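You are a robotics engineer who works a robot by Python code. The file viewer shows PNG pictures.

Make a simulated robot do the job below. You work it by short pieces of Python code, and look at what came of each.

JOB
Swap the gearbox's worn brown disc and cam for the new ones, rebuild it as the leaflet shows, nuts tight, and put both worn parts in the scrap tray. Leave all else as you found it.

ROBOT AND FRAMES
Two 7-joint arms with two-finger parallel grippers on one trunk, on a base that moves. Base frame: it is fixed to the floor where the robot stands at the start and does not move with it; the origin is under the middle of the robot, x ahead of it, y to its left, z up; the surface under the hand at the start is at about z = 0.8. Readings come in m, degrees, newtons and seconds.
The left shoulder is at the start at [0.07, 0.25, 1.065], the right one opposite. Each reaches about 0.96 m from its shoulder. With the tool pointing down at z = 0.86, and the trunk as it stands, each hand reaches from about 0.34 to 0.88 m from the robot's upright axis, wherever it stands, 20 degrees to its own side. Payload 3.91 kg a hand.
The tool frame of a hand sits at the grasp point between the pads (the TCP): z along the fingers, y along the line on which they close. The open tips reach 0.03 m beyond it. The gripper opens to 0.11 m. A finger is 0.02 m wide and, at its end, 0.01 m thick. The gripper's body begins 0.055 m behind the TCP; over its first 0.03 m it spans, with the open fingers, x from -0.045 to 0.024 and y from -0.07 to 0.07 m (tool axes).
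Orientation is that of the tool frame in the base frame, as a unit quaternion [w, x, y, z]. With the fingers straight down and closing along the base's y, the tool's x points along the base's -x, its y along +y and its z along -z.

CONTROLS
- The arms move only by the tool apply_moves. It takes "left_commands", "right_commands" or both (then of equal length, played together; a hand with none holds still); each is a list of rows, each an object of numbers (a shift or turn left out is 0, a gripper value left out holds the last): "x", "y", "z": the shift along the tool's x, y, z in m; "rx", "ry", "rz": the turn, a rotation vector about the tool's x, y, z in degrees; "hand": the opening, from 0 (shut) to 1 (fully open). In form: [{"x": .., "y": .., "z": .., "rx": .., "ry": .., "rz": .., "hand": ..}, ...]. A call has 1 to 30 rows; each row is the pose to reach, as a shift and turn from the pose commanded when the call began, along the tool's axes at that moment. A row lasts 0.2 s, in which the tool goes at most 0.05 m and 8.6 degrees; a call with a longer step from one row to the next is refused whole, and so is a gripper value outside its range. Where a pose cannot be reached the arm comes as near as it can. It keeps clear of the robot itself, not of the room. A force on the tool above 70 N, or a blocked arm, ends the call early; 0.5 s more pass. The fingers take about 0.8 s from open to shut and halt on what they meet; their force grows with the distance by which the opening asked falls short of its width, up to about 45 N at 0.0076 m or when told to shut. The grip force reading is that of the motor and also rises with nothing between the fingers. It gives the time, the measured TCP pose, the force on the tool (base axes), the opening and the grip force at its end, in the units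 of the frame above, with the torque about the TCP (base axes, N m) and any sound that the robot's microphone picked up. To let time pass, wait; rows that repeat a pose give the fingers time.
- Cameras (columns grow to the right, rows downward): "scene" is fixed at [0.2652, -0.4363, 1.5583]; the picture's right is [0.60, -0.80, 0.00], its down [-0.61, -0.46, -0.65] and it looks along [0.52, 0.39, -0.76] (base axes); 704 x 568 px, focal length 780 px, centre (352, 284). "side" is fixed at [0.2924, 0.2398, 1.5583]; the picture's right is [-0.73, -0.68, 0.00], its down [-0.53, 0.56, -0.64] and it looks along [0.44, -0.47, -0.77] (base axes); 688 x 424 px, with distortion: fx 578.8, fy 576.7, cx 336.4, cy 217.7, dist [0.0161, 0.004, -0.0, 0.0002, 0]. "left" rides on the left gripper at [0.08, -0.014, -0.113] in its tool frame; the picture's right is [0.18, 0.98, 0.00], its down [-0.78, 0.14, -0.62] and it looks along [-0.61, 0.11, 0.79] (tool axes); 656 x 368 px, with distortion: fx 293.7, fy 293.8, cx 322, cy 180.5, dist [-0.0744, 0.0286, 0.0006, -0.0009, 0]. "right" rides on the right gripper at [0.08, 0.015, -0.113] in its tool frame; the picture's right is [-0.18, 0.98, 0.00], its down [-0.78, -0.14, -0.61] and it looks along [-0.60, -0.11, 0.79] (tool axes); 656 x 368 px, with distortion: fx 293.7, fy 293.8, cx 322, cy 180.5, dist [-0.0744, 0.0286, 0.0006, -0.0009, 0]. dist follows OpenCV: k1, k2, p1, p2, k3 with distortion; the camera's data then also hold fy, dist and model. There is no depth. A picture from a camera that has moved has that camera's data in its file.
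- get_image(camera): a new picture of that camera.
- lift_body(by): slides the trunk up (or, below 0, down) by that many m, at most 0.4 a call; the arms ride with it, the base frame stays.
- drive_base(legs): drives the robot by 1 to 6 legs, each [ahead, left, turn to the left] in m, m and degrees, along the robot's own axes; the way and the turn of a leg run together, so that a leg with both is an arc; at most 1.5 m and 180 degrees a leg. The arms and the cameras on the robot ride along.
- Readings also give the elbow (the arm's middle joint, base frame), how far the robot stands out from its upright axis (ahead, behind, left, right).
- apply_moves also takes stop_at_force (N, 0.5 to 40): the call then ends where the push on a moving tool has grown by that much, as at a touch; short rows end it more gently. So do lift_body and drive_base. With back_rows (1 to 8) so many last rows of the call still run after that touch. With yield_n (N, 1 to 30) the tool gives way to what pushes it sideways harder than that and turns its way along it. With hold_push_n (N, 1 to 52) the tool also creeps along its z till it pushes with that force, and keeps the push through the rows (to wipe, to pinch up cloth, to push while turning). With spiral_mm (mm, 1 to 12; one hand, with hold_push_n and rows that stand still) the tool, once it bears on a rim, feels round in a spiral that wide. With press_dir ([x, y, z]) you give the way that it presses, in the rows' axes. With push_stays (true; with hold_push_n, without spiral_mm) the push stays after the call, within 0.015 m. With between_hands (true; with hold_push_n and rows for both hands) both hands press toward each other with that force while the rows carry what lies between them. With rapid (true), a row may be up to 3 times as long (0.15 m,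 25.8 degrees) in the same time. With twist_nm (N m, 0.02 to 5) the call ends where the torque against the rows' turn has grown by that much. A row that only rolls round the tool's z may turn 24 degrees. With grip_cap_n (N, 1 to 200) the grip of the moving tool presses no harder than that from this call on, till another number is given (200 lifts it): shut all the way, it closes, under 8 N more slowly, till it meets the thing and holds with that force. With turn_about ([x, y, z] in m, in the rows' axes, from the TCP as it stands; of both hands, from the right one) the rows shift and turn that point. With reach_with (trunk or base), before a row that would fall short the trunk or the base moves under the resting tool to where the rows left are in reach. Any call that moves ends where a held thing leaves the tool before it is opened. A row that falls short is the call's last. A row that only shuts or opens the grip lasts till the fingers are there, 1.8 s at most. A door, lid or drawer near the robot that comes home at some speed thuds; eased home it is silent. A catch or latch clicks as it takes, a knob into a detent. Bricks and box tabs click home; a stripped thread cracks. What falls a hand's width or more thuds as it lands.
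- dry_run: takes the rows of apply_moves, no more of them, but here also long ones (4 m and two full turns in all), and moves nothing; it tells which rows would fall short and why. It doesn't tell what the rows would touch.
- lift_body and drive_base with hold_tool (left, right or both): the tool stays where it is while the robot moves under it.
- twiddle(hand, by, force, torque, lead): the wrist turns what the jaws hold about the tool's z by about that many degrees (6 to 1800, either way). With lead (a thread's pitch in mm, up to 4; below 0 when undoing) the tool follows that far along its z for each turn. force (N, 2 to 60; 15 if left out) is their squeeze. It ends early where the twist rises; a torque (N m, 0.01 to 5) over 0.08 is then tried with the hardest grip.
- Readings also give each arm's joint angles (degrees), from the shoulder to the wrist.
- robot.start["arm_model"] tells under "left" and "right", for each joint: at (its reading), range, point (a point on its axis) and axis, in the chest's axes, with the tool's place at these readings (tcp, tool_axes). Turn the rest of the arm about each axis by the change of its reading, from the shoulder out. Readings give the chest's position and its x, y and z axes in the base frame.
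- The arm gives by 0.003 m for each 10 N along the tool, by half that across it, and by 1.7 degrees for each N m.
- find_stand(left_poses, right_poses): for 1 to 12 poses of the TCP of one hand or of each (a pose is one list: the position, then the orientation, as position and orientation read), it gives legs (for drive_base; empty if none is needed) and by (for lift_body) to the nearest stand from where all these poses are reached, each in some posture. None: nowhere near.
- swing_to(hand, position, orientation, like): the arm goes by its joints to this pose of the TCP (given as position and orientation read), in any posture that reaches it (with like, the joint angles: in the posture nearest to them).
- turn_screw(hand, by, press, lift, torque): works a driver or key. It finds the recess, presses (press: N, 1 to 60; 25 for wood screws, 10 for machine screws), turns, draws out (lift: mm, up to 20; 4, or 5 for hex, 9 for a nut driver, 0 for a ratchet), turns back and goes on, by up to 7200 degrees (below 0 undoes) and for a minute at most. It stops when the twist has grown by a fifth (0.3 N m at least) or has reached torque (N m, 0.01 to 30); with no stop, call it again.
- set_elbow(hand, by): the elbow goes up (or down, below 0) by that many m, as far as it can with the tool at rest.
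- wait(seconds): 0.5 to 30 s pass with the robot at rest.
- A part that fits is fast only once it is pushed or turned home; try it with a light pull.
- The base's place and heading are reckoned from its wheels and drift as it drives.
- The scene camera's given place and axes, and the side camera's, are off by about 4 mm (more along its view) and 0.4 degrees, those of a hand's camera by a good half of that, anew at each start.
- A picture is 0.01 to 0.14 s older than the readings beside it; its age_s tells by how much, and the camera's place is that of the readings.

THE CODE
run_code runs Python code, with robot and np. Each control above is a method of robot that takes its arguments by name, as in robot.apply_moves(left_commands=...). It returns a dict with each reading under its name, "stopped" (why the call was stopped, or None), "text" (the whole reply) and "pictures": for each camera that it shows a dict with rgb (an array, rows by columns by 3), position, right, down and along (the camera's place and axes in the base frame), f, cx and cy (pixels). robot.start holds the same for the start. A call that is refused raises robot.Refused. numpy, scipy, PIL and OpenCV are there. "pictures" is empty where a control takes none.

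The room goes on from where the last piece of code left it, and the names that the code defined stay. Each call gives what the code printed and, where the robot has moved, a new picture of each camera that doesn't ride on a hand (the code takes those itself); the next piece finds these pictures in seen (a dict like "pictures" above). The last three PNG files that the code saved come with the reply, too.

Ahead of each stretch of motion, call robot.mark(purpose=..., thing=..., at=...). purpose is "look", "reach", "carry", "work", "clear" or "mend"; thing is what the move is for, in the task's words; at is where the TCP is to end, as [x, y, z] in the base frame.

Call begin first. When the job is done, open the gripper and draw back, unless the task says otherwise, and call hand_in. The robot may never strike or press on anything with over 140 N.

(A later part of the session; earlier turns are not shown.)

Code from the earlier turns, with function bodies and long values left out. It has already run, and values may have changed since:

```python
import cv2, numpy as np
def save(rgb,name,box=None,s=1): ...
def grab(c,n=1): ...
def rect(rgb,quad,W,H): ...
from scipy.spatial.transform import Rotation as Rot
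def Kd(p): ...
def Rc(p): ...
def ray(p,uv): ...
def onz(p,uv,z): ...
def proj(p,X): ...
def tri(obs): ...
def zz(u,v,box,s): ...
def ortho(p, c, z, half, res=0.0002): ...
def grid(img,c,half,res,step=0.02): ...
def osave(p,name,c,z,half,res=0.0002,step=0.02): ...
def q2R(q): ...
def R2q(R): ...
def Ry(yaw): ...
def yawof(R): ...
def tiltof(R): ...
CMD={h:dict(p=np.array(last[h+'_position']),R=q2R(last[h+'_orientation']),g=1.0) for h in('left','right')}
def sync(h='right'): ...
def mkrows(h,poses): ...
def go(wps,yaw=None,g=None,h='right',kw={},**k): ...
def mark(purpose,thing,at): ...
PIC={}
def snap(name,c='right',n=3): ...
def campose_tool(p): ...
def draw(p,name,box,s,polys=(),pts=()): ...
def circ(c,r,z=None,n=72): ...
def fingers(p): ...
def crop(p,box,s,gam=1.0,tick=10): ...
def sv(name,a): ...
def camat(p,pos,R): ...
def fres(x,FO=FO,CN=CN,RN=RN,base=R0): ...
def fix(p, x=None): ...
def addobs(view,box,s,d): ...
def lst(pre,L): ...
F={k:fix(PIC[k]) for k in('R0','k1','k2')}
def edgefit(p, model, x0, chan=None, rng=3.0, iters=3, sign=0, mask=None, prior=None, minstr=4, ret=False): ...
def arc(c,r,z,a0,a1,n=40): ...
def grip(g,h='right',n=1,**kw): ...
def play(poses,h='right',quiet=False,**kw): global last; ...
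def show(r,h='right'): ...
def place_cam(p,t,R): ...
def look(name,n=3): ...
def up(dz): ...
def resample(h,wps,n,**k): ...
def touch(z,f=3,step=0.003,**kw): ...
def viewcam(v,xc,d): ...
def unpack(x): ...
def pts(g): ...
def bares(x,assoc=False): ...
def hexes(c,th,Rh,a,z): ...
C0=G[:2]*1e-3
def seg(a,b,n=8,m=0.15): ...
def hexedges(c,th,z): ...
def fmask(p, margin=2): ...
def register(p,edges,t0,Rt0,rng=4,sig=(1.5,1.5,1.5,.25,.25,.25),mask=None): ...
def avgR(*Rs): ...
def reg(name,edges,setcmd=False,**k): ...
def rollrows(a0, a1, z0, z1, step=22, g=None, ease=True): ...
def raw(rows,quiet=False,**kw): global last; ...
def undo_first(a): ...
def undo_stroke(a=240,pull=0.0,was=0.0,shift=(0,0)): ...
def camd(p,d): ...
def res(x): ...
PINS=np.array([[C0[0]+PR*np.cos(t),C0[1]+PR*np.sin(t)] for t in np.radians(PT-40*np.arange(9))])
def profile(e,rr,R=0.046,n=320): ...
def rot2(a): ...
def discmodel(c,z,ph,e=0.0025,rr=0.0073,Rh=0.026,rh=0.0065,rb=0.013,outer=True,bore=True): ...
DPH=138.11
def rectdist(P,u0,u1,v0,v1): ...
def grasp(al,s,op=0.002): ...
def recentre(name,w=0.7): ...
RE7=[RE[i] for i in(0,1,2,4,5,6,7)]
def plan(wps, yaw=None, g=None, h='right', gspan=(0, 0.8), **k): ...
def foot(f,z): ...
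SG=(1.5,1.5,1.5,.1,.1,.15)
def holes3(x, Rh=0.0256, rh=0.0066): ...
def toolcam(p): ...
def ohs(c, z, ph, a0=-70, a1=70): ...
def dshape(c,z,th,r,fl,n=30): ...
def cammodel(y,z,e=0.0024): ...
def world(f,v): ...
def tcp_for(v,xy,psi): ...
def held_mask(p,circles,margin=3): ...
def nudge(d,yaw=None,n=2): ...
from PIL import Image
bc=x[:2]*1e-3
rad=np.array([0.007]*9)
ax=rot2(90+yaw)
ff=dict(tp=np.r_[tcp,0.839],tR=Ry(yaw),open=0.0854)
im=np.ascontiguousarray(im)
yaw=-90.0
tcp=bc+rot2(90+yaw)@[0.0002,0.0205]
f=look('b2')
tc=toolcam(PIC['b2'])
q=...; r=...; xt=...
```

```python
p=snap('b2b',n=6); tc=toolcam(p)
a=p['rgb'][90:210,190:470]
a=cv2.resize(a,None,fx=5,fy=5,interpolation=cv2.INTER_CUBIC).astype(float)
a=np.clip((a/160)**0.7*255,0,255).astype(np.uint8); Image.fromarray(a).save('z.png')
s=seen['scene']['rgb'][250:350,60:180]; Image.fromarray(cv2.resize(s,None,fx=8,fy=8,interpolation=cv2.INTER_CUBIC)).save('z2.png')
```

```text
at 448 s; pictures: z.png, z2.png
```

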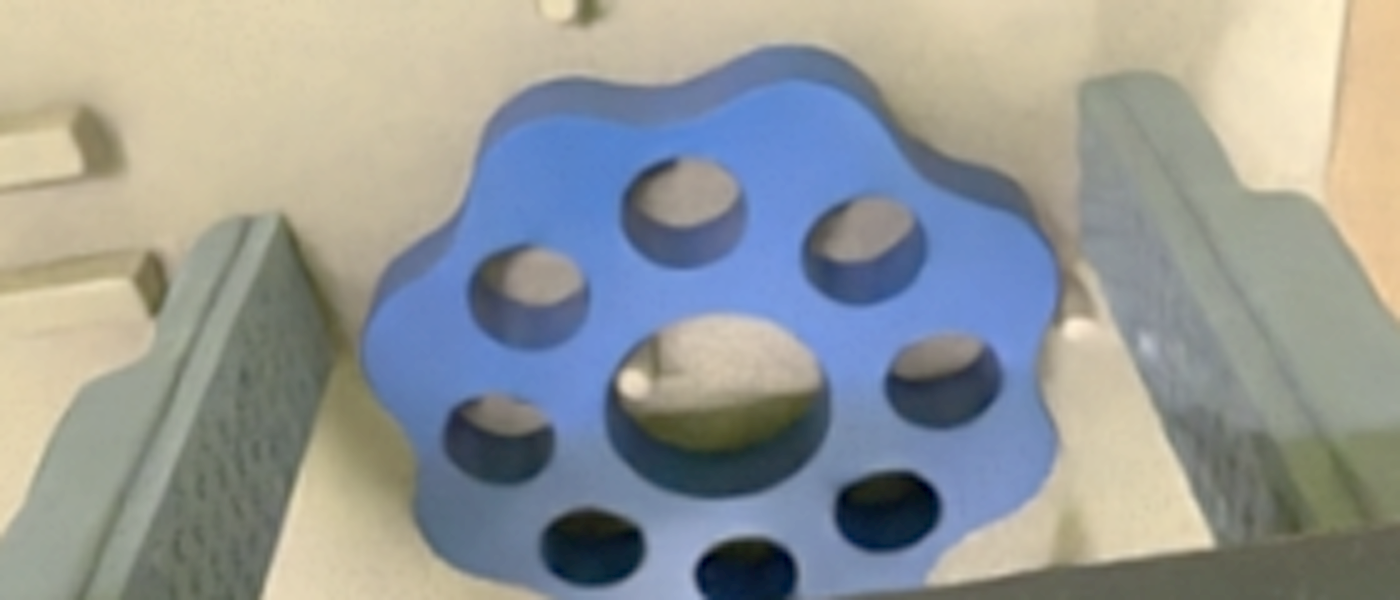

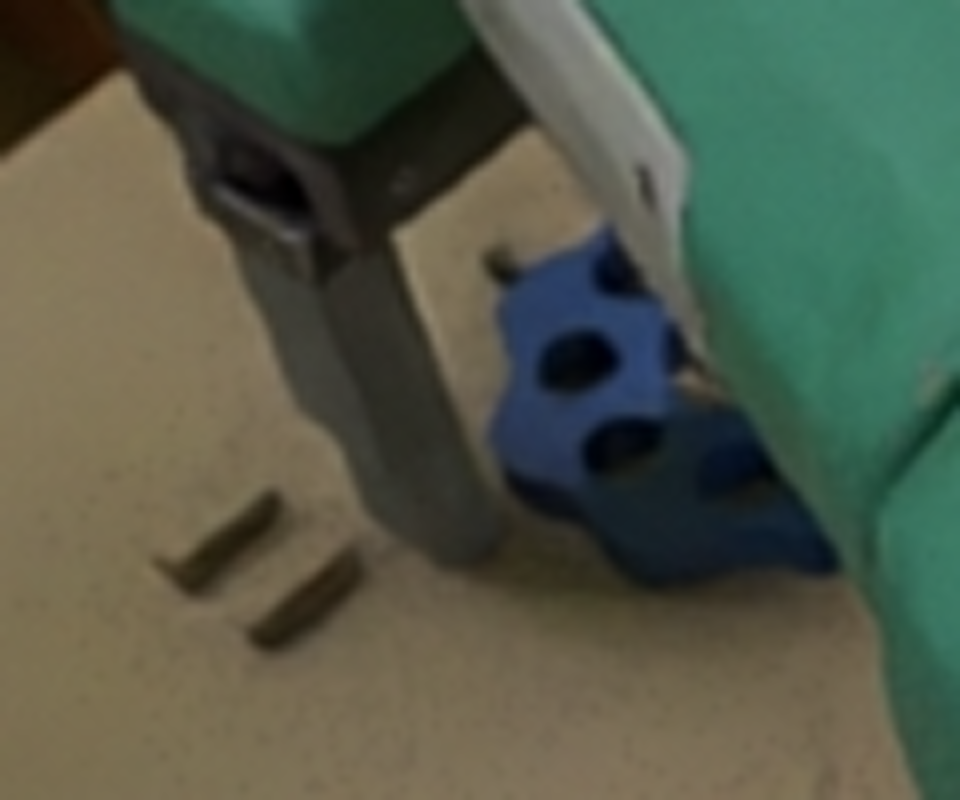

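```python
xt,q=edgefit(tc,holes3,[20.2,0.4,-22.5,133.8,0,0],mask=fmask(p)); print(xt,q)
def outl(x,dz):
    Rm=Rot.from_rotvec([x[4],x[5],0],degrees=True).as_matrix()
    return [X@Rm.T+x[:3]*1e-3 for X in discmodel((0,0),dz,x[3],Rh=0.0256,rh=0.0066)]
fg=fingers(dict(tp=np.zeros(3),tR=Ry(0),open=p['open']))
pb=dict(tc); pb['rgb']=np.clip((tc['rgb']/160)**0.7*255,0,255).astype(np.uint8)
draw(pb,'z.png',(200,90,460,200),6,[outl(xt,0)[-1],outl(xt,-0.008)[-1][120:210],outl(xt,-0.010)[-1][120:210],outl(xt,-0.008)[-1][:40],outl(xt,-0.010)[-1][:40]]+fg)
# depth of the bottom edge on the camera's side
Q=outl(xt,0)[-1]; idx=np.where(Q[:,0]<xt[0]*1e-3-0.03)[0]; print(idx)
xx,q=edgefit(tc,lambda d:[outl(xt,-d[0]*1e-3)[-1][idx]],[9.0],rng=2.5); print('thickness',xx,q)
```

```text
[ 19.9891   0.4804 -22.2013 133.9213   0.0327  -0.2911] (158, 168, 0.1)
[ 6  7  8  9 10 11 12 13 14 15 16 17 18 19 20 21 22 23 24 25 26 27 28 29 30 31 32 33 34 35 36 37 38 39 40 41 42 43 44 45 46 47 48 49 50 51 52 53 54
 55 56 57 58 59 60 61 62 63 64 65 66 67 68 69 70 71 72 73 74 75]
thickness [8.4447] (70, 70, 0.2)
at 448 s; pictures: z.png
```

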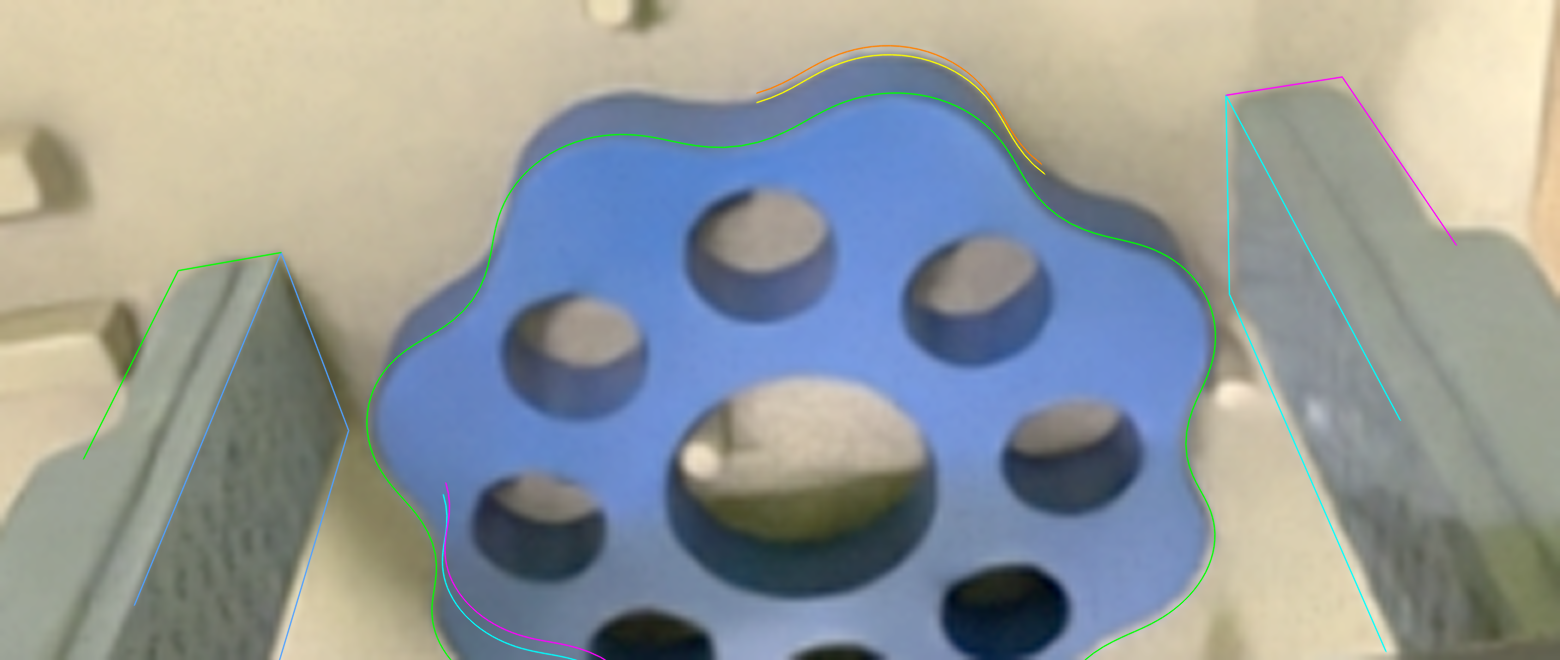

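```python
c=CMD['right']; P1=c['p']+[0.0005,0.0008,0.0013]
r=play([(P1,c['R'],None),(P1,c['R'],0.0)],grip_cap_n=35)
p=snap('b3')
xt,q=edgefit(toolcam(p),holes3,[21,0,-23,133.8,0,0],mask=fmask(p)); print(xt,q)
draw(toolcam(p),'b3fit.png',(170,60,470,220),4,holes3(xt))
```

```text
t 448.9 stop None | p [0.6084, 0.1409, 0.8369] d [ 0.2  2.3 -3.4] yaw -89.84 tilt [0. 0.] F [-0.3, -0.5, -0.4] T [-0.01, 0.02, -0.04] open 0.0751 gf 31.7 j [81.7, -3.9, -88.6, 66.8, -98.5, 88.4, -19.4]
   >> right joints allow a turn about the tool's z of: [190.0, -150.0]
[ 20.6471  -0.2749 -22.4012 134.1193   0.3565  -0.2788] (158, 168, 0.11)
at 449 s; pictures: scene, side, b3fit.png
```

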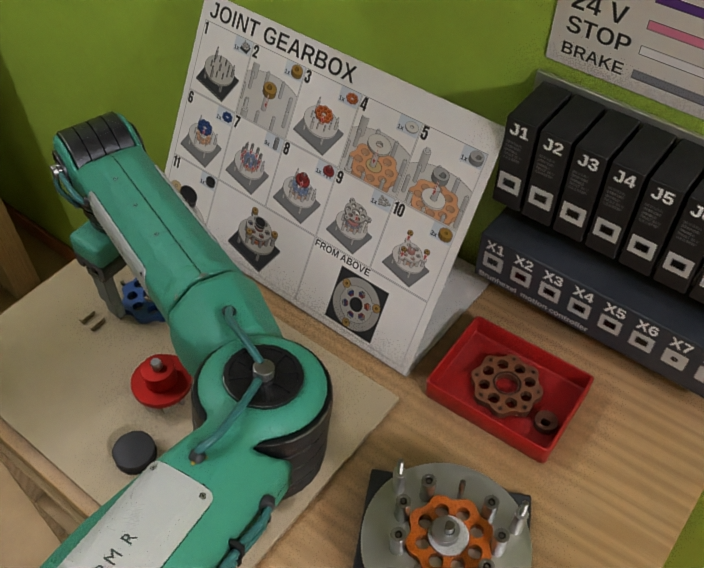

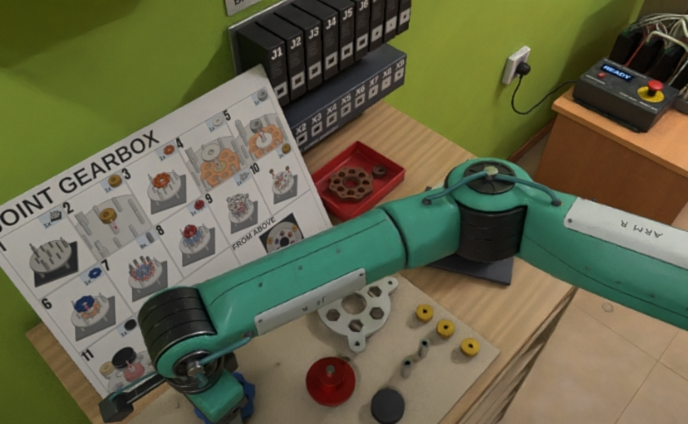

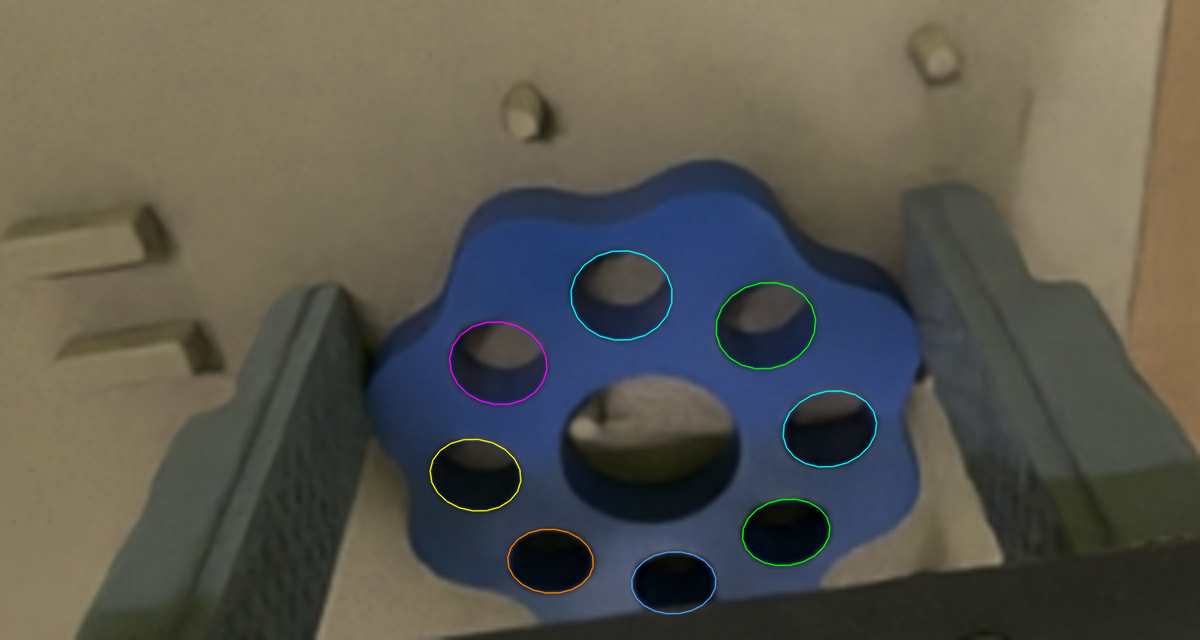

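```python
NC=np.array([0.5415,-0.3361])
vD=xt[:3]*1e-3; psi=(DPH-xt[3]+22.5)%45-22.5-90; print(psi)
tx=tcp_for(vD,NC,psi); print(tx)
mark('carry','new disc',[*tx,0.904])
p0=CMD['right']['p']
r=go([p0+[0,0,0.035],[p0[0]-0.01,p0[1]-0.05,0.945],[tx[0]+0.008,tx[1]+0.06,0.965],[*tx,0.958],[*tx,0.931]],yaw=psi)
f=look('b4')
xt2,q=edgefit(toolcam(PIC['b4']),holes3,xt,mask=fmask(PIC['b4'])); print(xt2,q)
Image.fromarray(cv2.resize(f['rgb'][20:230,170:490],None,fx=4,fy=4,interpolation=cv2.INTER_CUBIC)).save('b4.png')
```

```text
-86.00933746865164
[ 0.5403 -0.3155]
t 453.5 stop None | p [0.5393, -0.3122, 0.9295] d [-1.   3.3 -1.5] yaw -86.11 tilt [0.07 0.25] F [0.5, 0.3, 0.3] T [0.0, 0.02, -0.01] open 0.0751 gf 31.4 j [83.0, 59.6, -78.0, 110.7, -91.3, 96.5, -43.3]
   >> right joints allow a turn about the tool's z of: [210.0, -120.0]
b4 cam-derived minus cmd [-0.4  3.3 -1.2] yaw -86.07 [0.18 0.27]
[ 20.7116  -0.329  -22.4271 134.0885   0.2474  -0.0568] (158, 168, 0.11)
at 453 s; pictures: scene, side, b4.png
```

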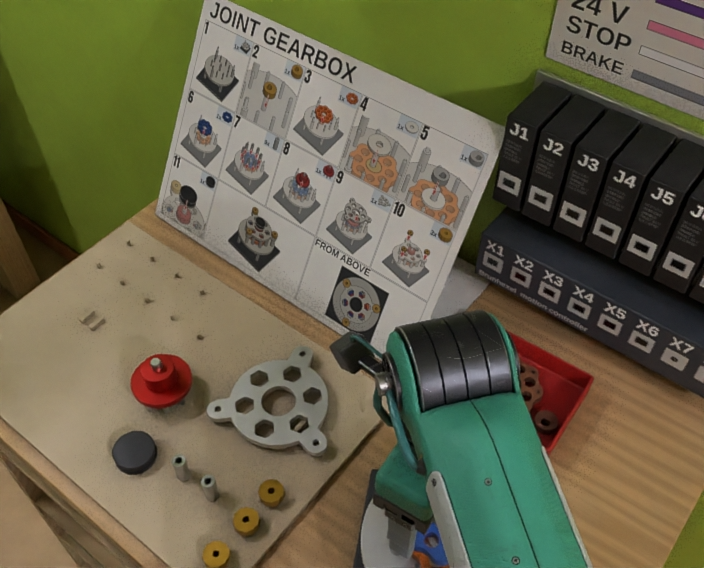

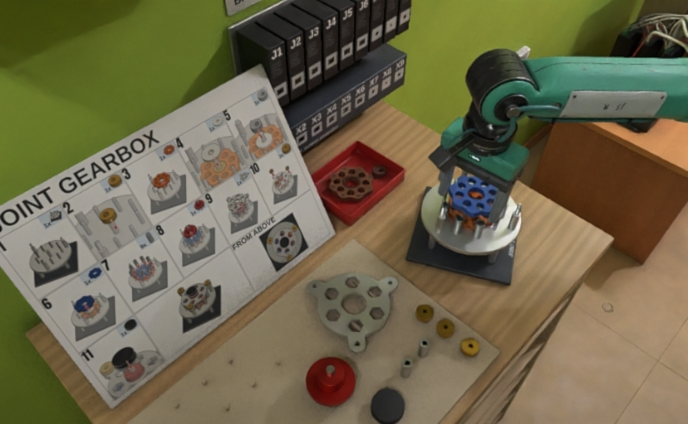

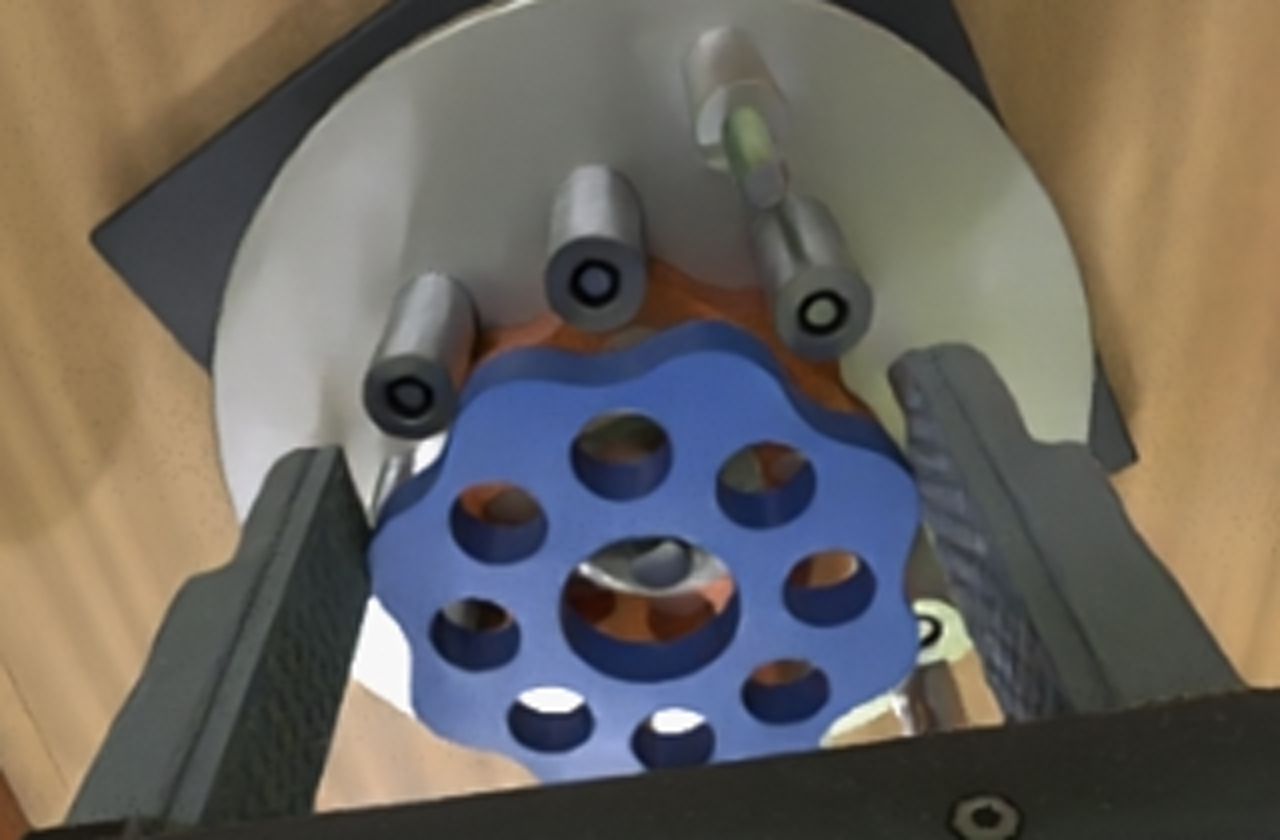

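```python
print(SG, len(RE7), [np.round(e.mean(0),4) for e in RE7], [round(float(np.linalg.norm(e[0]-e[:-1].mean(0))),4) for e in RE7])
print(list(F.keys()))
p=PIC['b4']
def disc3(x,dz=0):
    Rm=Rot.from_rotvec([x[4],x[5],0],degrees=True).as_matrix()
    return discmodel((0,0),dz,x[3],Rh=0.0256,rh=0.0066)[-1]@Rm.T+x[:3]*1e-3
def dmask(p,x,margin=2):
    c=toolcam(p); m=np.ones((368,656),np.uint8)
    for dz in np.linspace(0,-0.0085,6): cv2.fillPoly(m,[np.int32(np.round(proj(c,disc3(x,dz))))],0)
    m=cv2.erode(m,np.ones((2*margin+1,)*2,np.uint8)); fm=fmask(p)
    return lambda uv: fm(uv)*m[np.clip(uv[:,1].round().astype(int),0,367),np.clip(uv[:,0].round().astype(int),0,655)].astype(float)
f=reg('b4',RE7,sig=SG,mask=dmask(p,xt2))
print('disc centre',world(f,xt2[:3]*1e-3),'phase',(xt2[3]+yawof(f['tR']))%45)
draw(f,'b4fit.png',(170,20,490,230),4,RE7)
```

```text
(1.5, 1.5, 1.5, 0.1, 0.1, 0.15) 7 [array([ 0.5099, -0.3063,  0.8904]), array([ 0.5382, -0.2927,  0.8904]), array([ 0.5686, -0.3004,  0.8904]), array([ 0.5847, -0.3571,  0.8904]), array([ 0.5628, -0.3796,  0.8904]), array([ 0.5315, -0.3828,  0.8904]), array([ 0.5056, -0.3651,  0.8904])] [0.0069, 0.0069, 0.0069, 0.0069, 0.0069, 0.0069, 0.0069]
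['R0', 'k1', 'k2', 'k3', 'k4', 'k5', 'n1', 'n2', 'n3', 'n4', 'n5', 'n6', 'a1', 'a2', 'a3', 'a4', 'a5', 'a6', 'c1', 'c2', 'c3', 'v1', 'v2', 'v3', 'v4', 'v5', 'v6', 'v7', 'v8', 'r1', 'r2', 'r3', 'r4', 'r5', 'd1', 'o1', 'o2', 'o3', 'o4', 'o5', 'o6', 'o7', 'o8', 'w1', 'w2', 'w3', 'w4', 'w5', 'w6', 'm1', 'm2', 'm3', 'm4', 'g1', 'g2', 'g3', 'g4', 'g5', 'g6', 'g7', 'b1', 'b2', 'b4']
register: dev [ 0.08 -0.56  0.64  0.01 -0.01 -0.22] (65, 175, 0.22)
b4 registered minus cmd [-0.68  1.32  0.01] yaw -86.22 tilt [0.01 0.01]
disc centre [ 0.5407 -0.3348  0.9086] phase 2.863763113617736
at 453 s; pictures: b4fit.png
```

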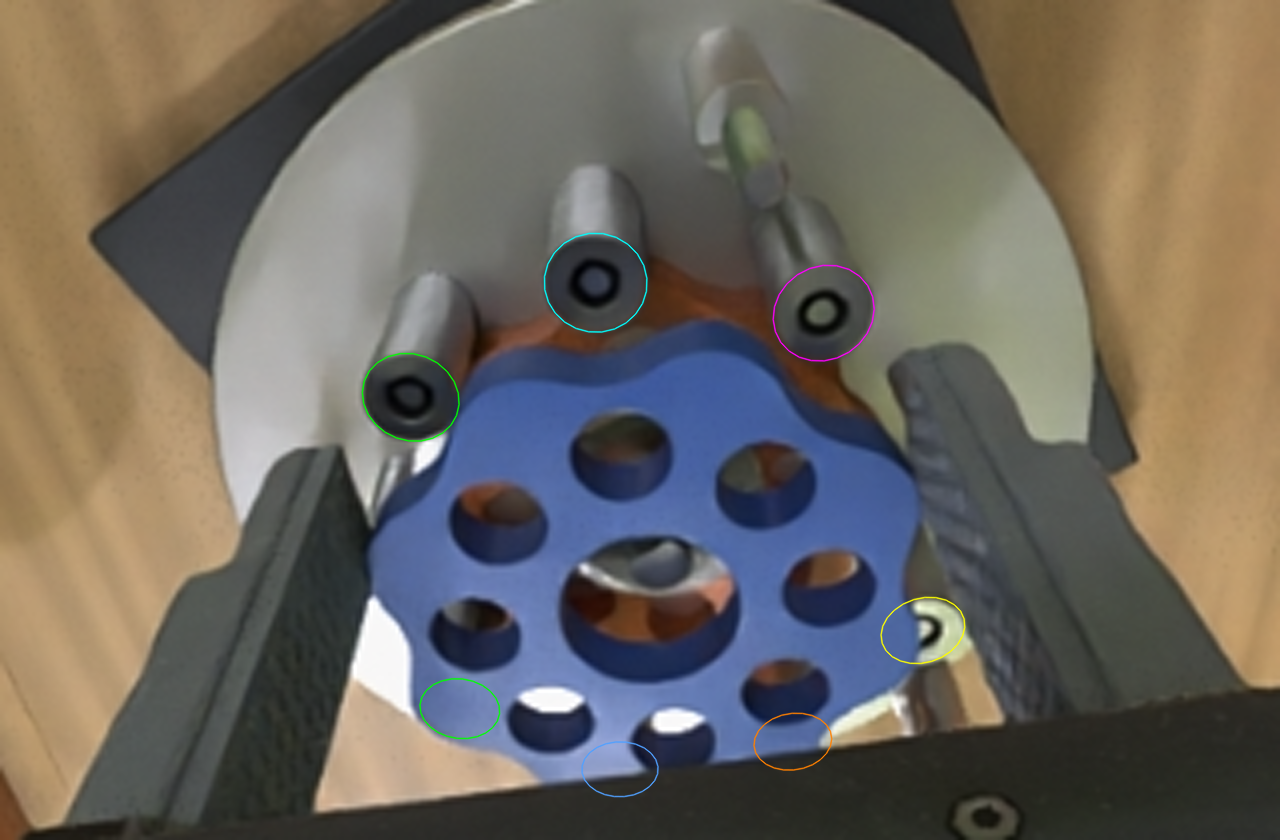

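```python
r=nudge([0.0008,-0.0012,-0.0075],yaw=psi+0.15,n=3)
f=look('b5'); p=PIC['b5']
xt2,q=edgefit(toolcam(p),holes3,xt2,mask=fmask(p)); print(xt2,q)
f=reg('b5',RE7,sig=SG,mask=dmask(p,xt2))
print('disc centre',world(f,xt2[:3]*1e-3),'phase',(xt2[3]+yawof(f['tR']))%45)
PE=[circ(PINS[i],0.0021,0.8904,16) for i in (0,1,2,4)]
for i,e in enumerate(PE[:3]):
    x,q=edgefit(f,lambda x:[circ(x[:2]*1e-3,x[2]*1e-3,0.8904,24)],[*(e[:-1,:2].mean(0)*1e3),2.0],rng=1.5,sign=0); print(i,np.round(x[:2]-PINS[i]*1e3,2),round(x[2],2),q)
draw(f,'b5fit.png',(170,20,490,230),4,RE7+PE+foot(f,0.8904))
```

```text
t 454.6 stop None | p [0.5409, -0.3143, 0.9214] d [-0.2  2.4 -2.1] yaw -85.54 tilt [0.16 0.17] F [0.2, -0.1, 0.1] T [0.0, 0.0, 0.01] open 0.0751 gf 31.2 j [82.4, 59.7, -78.3, 110.5, -91.9, 95.8, -44.1]
   >> right joints allow a turn about the tool's z of: [210.0, -120.0]
b5 cam-derived minus cmd [-0.7  2.4 -2. ] yaw -85.60 [0.07 0.28]
[ 20.6598  -0.3196 -22.3752 134.063    0.1583  -0.1704] (157, 168, 0.12)
register: dev [-0.04 -0.31  0.52  0.06 -0.03  0.08] (72, 175, 0.3)
b5 registered minus cmd [-0.62  0.99 -0.58] yaw -85.78 tilt [0.03 0.06]
disc centre [ 0.5417 -0.3363  0.9005] phase 3.28240973396251
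0 [0.12 0.76] 1.8 (21, 25, 0.11)
1 [-0.11  0.49] 1.92 (25, 25, 0.1)
2 [-0.34  0.42] 1.76 (25, 25, 0.01)
at 455 s; pictures: scene, side, b5fit.png
```

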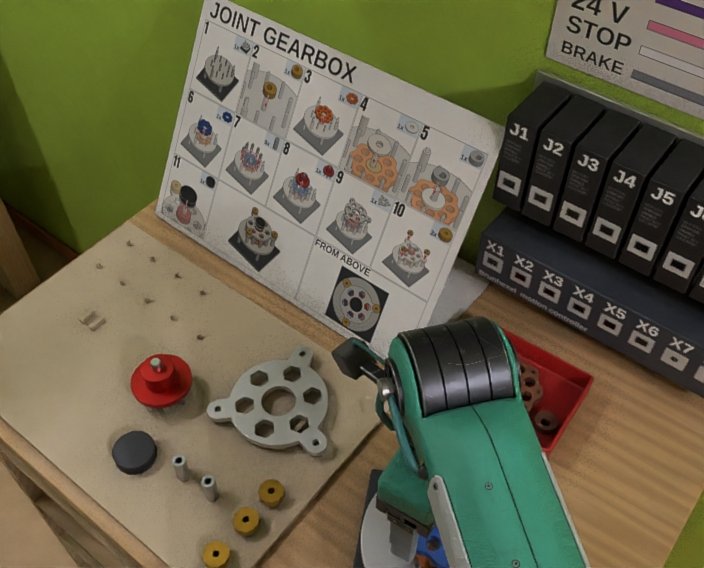

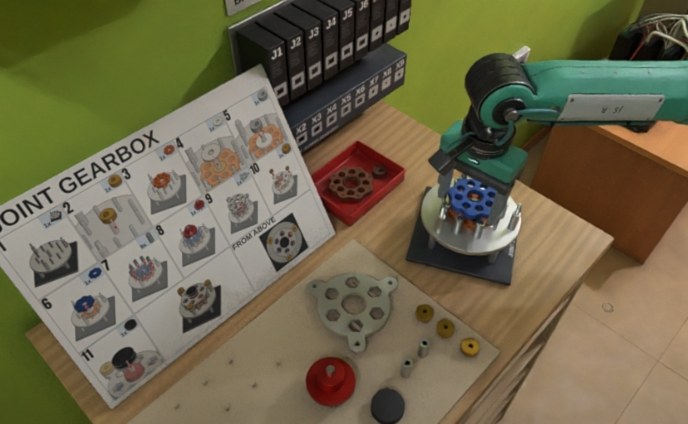

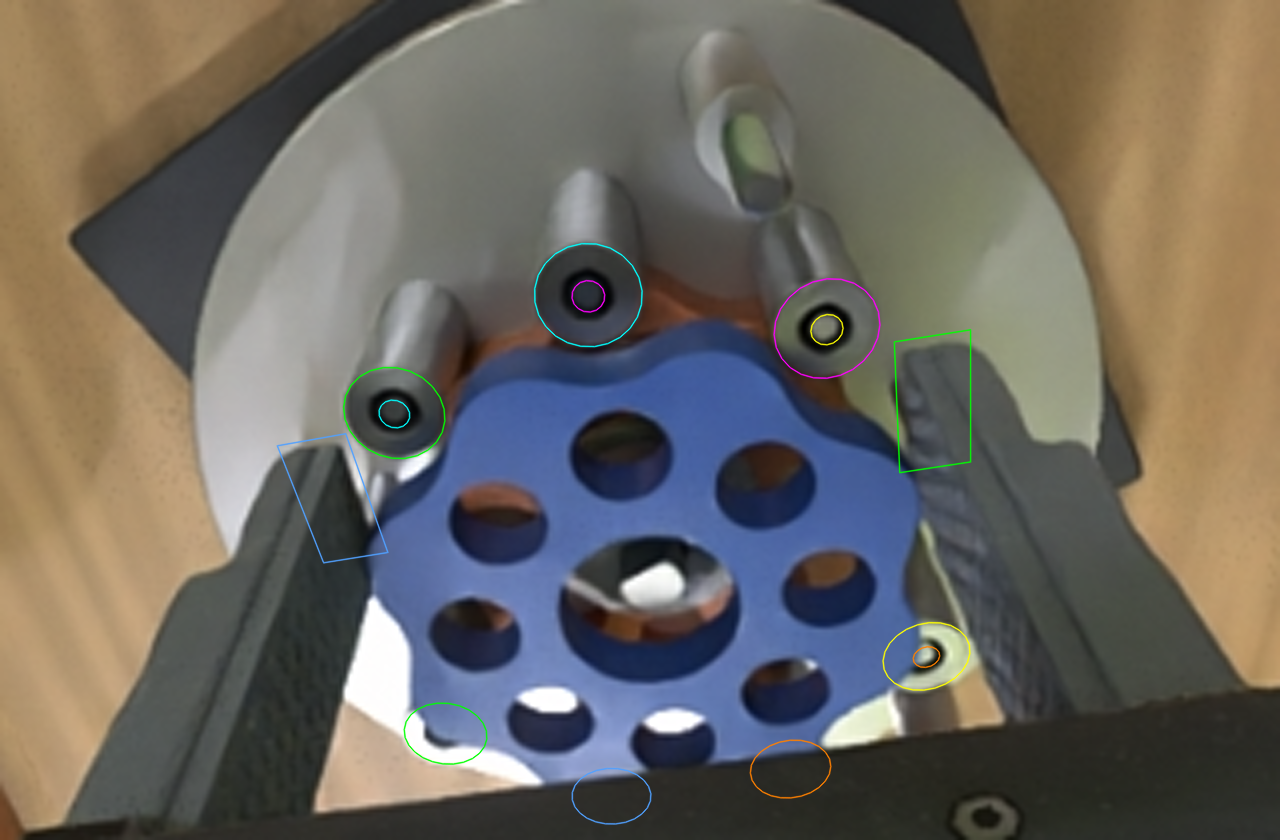

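```python
r=touch(0.9030,f=3,step=0.003)
print(CMD['right']['p'])
f=look('b6'); p=PIC['b6']
xt3,q=edgefit(toolcam(p),holes3,xt2,mask=fmask(p)); print(xt3,q)
f=reg('b6',RE7,sig=SG)
print('disc centre',world(f,xt3[:3]*1e-3),'phase',(xt3[3]+yawof(f['tR']))%45)
draw(f,'b6fit.png',(170,20,490,230),4,RE7)
```

```text
t 456.1 stop stopped in row 5 (right hand): the force on the tool changed by as much as was asked; the commanded pose now lies on the row's line, as far along as the tool got | p [0.5416, -0.3138, 0.913] d [ 0.5  2.9 -0.8] yaw -85.54 tilt [0.16 0.17] F [0.3, -0.1, -0.5] T [0.0, 0.01, 0.01] open 0.0751 gf 31.3 j [81.4, 59.7, -78.6, 110.5, -92.7, 94.9, -44.3]
   >> right joints allow a turn about the tool's z of: [210.0, -120.0] / stopped in row 5 (right hand): the force on the tool changed by as much as was asked; the commanded pose now lies on the row's line, as far along as the tool got
[ 0.5411 -0.3167  0.9138]
b6 cam-derived minus cmd [-0.5  2.3 -1.6] yaw -85.46 [0.19 0.18]
[ 20.6939  -0.3096 -22.3309 134.0752   0.3022  -0.6392] (158, 168, 0.1)
register: dev [ 0.18 -0.94  0.08  0.    0.01  0.23] (86, 175, 0.3)
b6 registered minus cmd [-0.09  0.49 -0.45] yaw -85.63 tilt [-0.01  0.  ]
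disc centre [ 0.5423 -0.3368  0.891 ] phase 3.443537752240914
at 456 s; pictures: scene, side, b6fit.png
```

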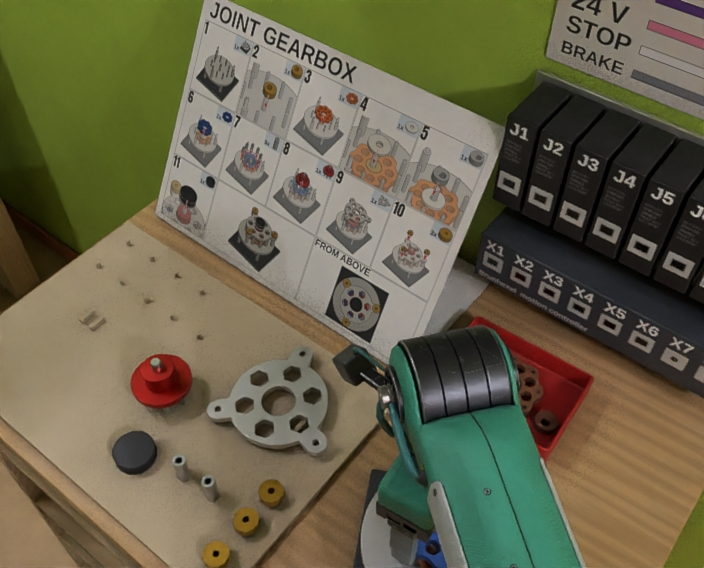

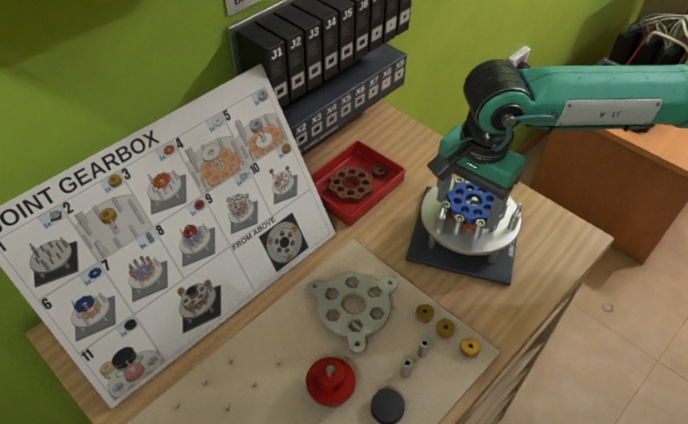

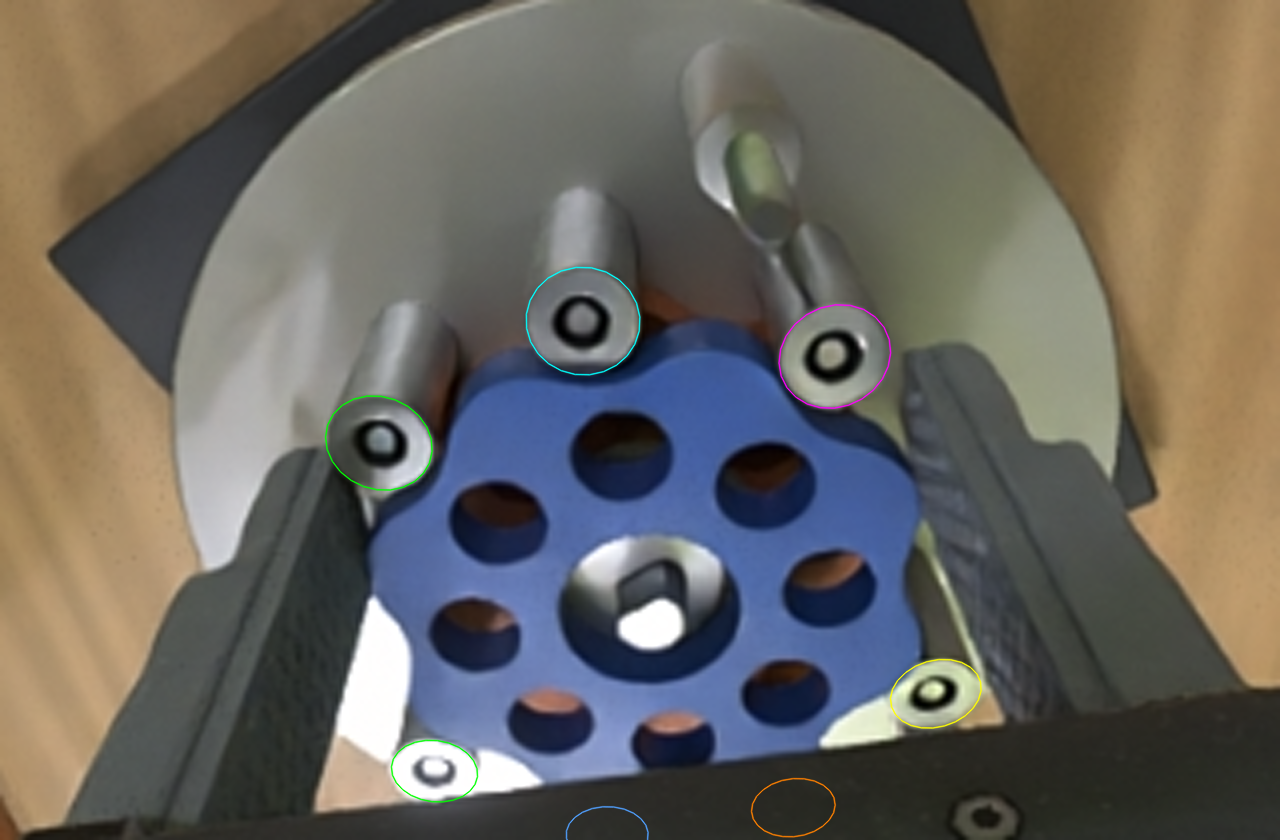

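```python
c=CMD['right']; P1=c['p']+[-0.0008,0.0008,0.0]; R1=Ry(psi)
poses=[(P1,R1,None)]+[(P1+[-0.00005*k,0.00005*k,-0.002*k],R1,None) for k in range(1,6)]
r=play(poses,stop_at_force=3)
print(CMD['right']['p'])
f=look('b7'); p=PIC['b7']
xt3,q=edgefit(toolcam(p),holes3,xt2,mask=fmask(p)); print(xt3,q)
f=reg('b7',RE7,sig=SG)
print('disc centre',world(f,xt3[:3]*1e-3),'phase',(xt3[3]+yawof(f['tR']))%45)
draw(f,'b7fit.png',(170,20,490,230),4,RE7)
```

```text
t 457.4 stop stopped in row 4 (right hand): the force on the tool changed by as much as was asked; the commanded pose now lies on the row's line, as far along as the tool got | p [0.5411, -0.3144, 0.9114] d [ 0.8  1.4 -0.8] yaw -85.54 tilt [0.16 0.17] F [0.8, -1.4, -0.3] T [-0.06, -0.04, -0.01] open 0.0751 gf 31.3 j [81.3, 59.8, -78.5, 110.7, -92.7, 95.0, -44.1]
   >> right joints allow a turn about the tool's z of: [210.0, -120.0] / stopped in row 4 (right hand): the force on the tool changed by as much as was asked; the commanded pose now lies on the row's line, as far along as the tool got
[ 0.5403 -0.3158  0.9122]
b7 cam-derived minus cmd [-0.1  1.3  1.5] yaw -85.44 [0.11 0.17]
[ 20.6008  -0.3013 -22.1771 134.0741   0.3213  -0.847 ] (158, 168, 0.1)
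register: dev [-0.27 -0.53  0.42  0.    0.01  0.27] (83, 175, 0.31)
b7 registered minus cmd [-0.29  0.1   0.91] yaw -85.74 tilt [-0.01  0.  ]
disc centre [ 0.5412 -0.3363  0.8909] phase 3.336348254217384
at 457 s; pictures: scene, side, b7fit.png
```

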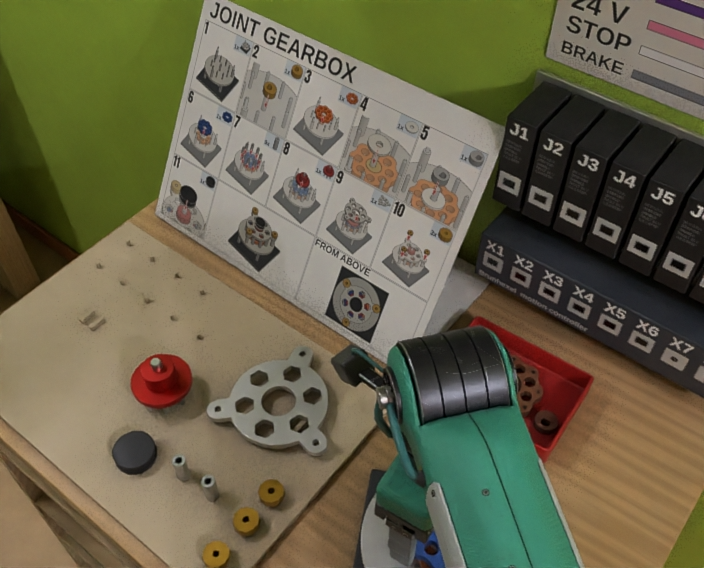

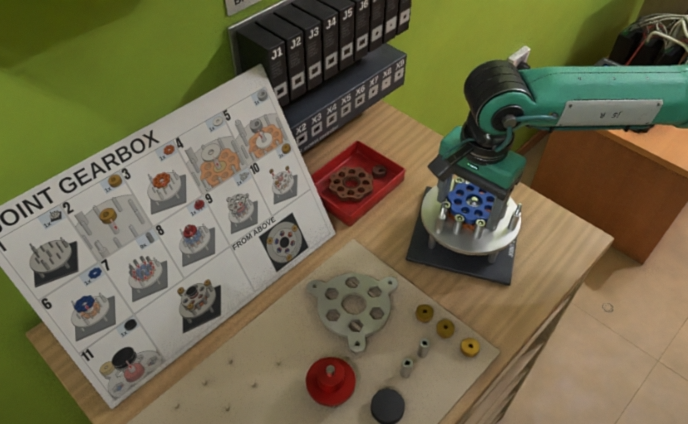

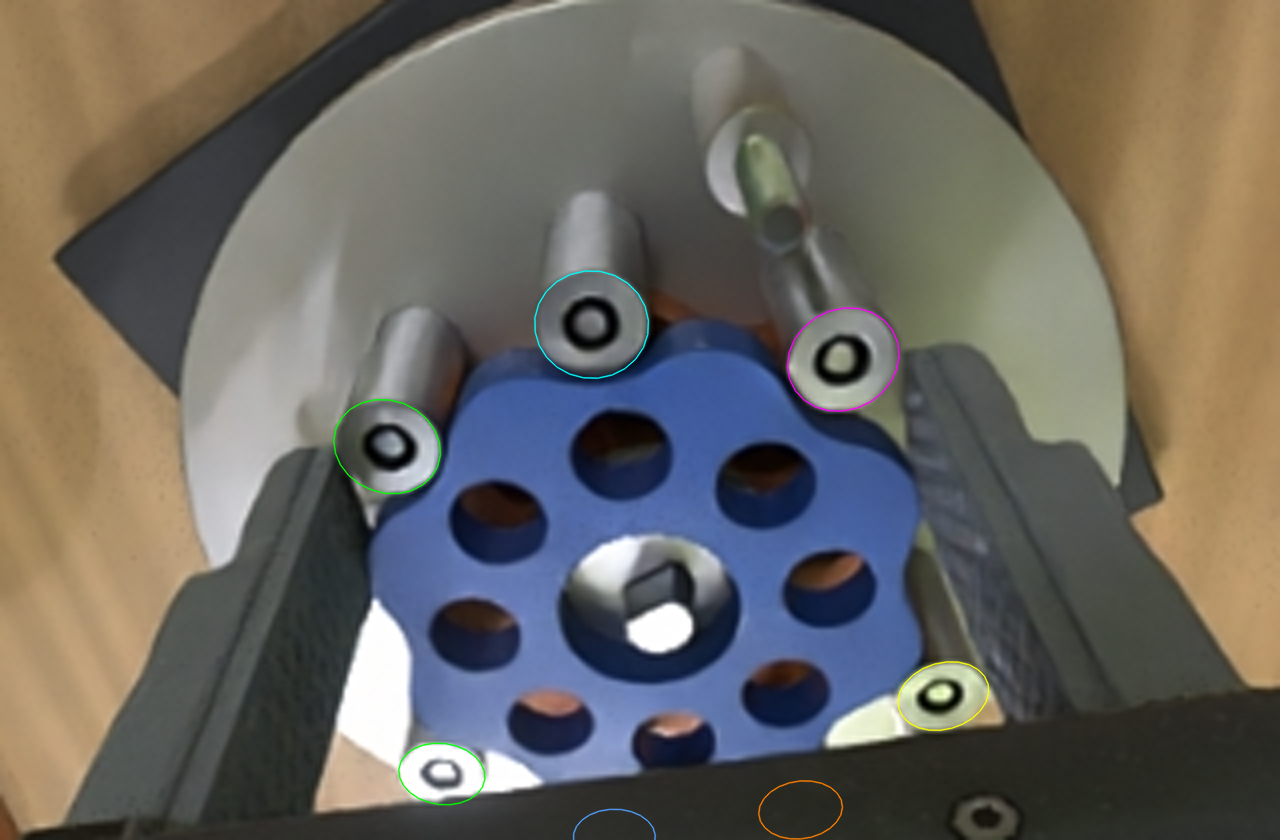

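```python
p=snap('b7z',n=8)
def zoom(img,box,s,gam=0.6):
    a=cv2.resize(img[box[1]:box[3],box[0]:box[2]],None,fx=s,fy=s,interpolation=cv2.INTER_CUBIC)
    return np.clip((a/255.)**gam*255,0,255).astype(np.uint8)
box=(304,146,362,196)
Image.fromarray(np.hstack([zoom(PIC['b6']['rgb'],box,12),zoom(p['rgb'],box,12)])).save('z.png')
# the cam as seen before, with its outline
for k in ('g6','g7'):
    print(k,F[k]['tp'],yawof(F[k]['tR']))
f=F['g7']; im=grid(ortho(f,C0,0.882,0.02,0.00005),C0,0.02,0.00005,0.005); im=np.ascontiguousarray(im)
def oc(im,c,half,res,L,col):
    uv=np.c_[(c[1]-L[:,1]+half)/res,(c[0]-L[:,0]+half)/res]
    cv2.polylines(im,[np.int32(uv*16)],False,col,1,cv2.LINE_AA,4)
oc(im,C0,0.02,0.00005,circ((0.5416,-0.3359),0.0126,0.882),(0,255,0))
Image.fromarray(im).save('o.png')
```

```text
g6 [ 0.5421 -0.3358  0.9047] 25.786318032338038
g7 [ 0.5409 -0.3355  0.9288] 25.725518165939178
at 457 s; pictures: z.png, o.png
```

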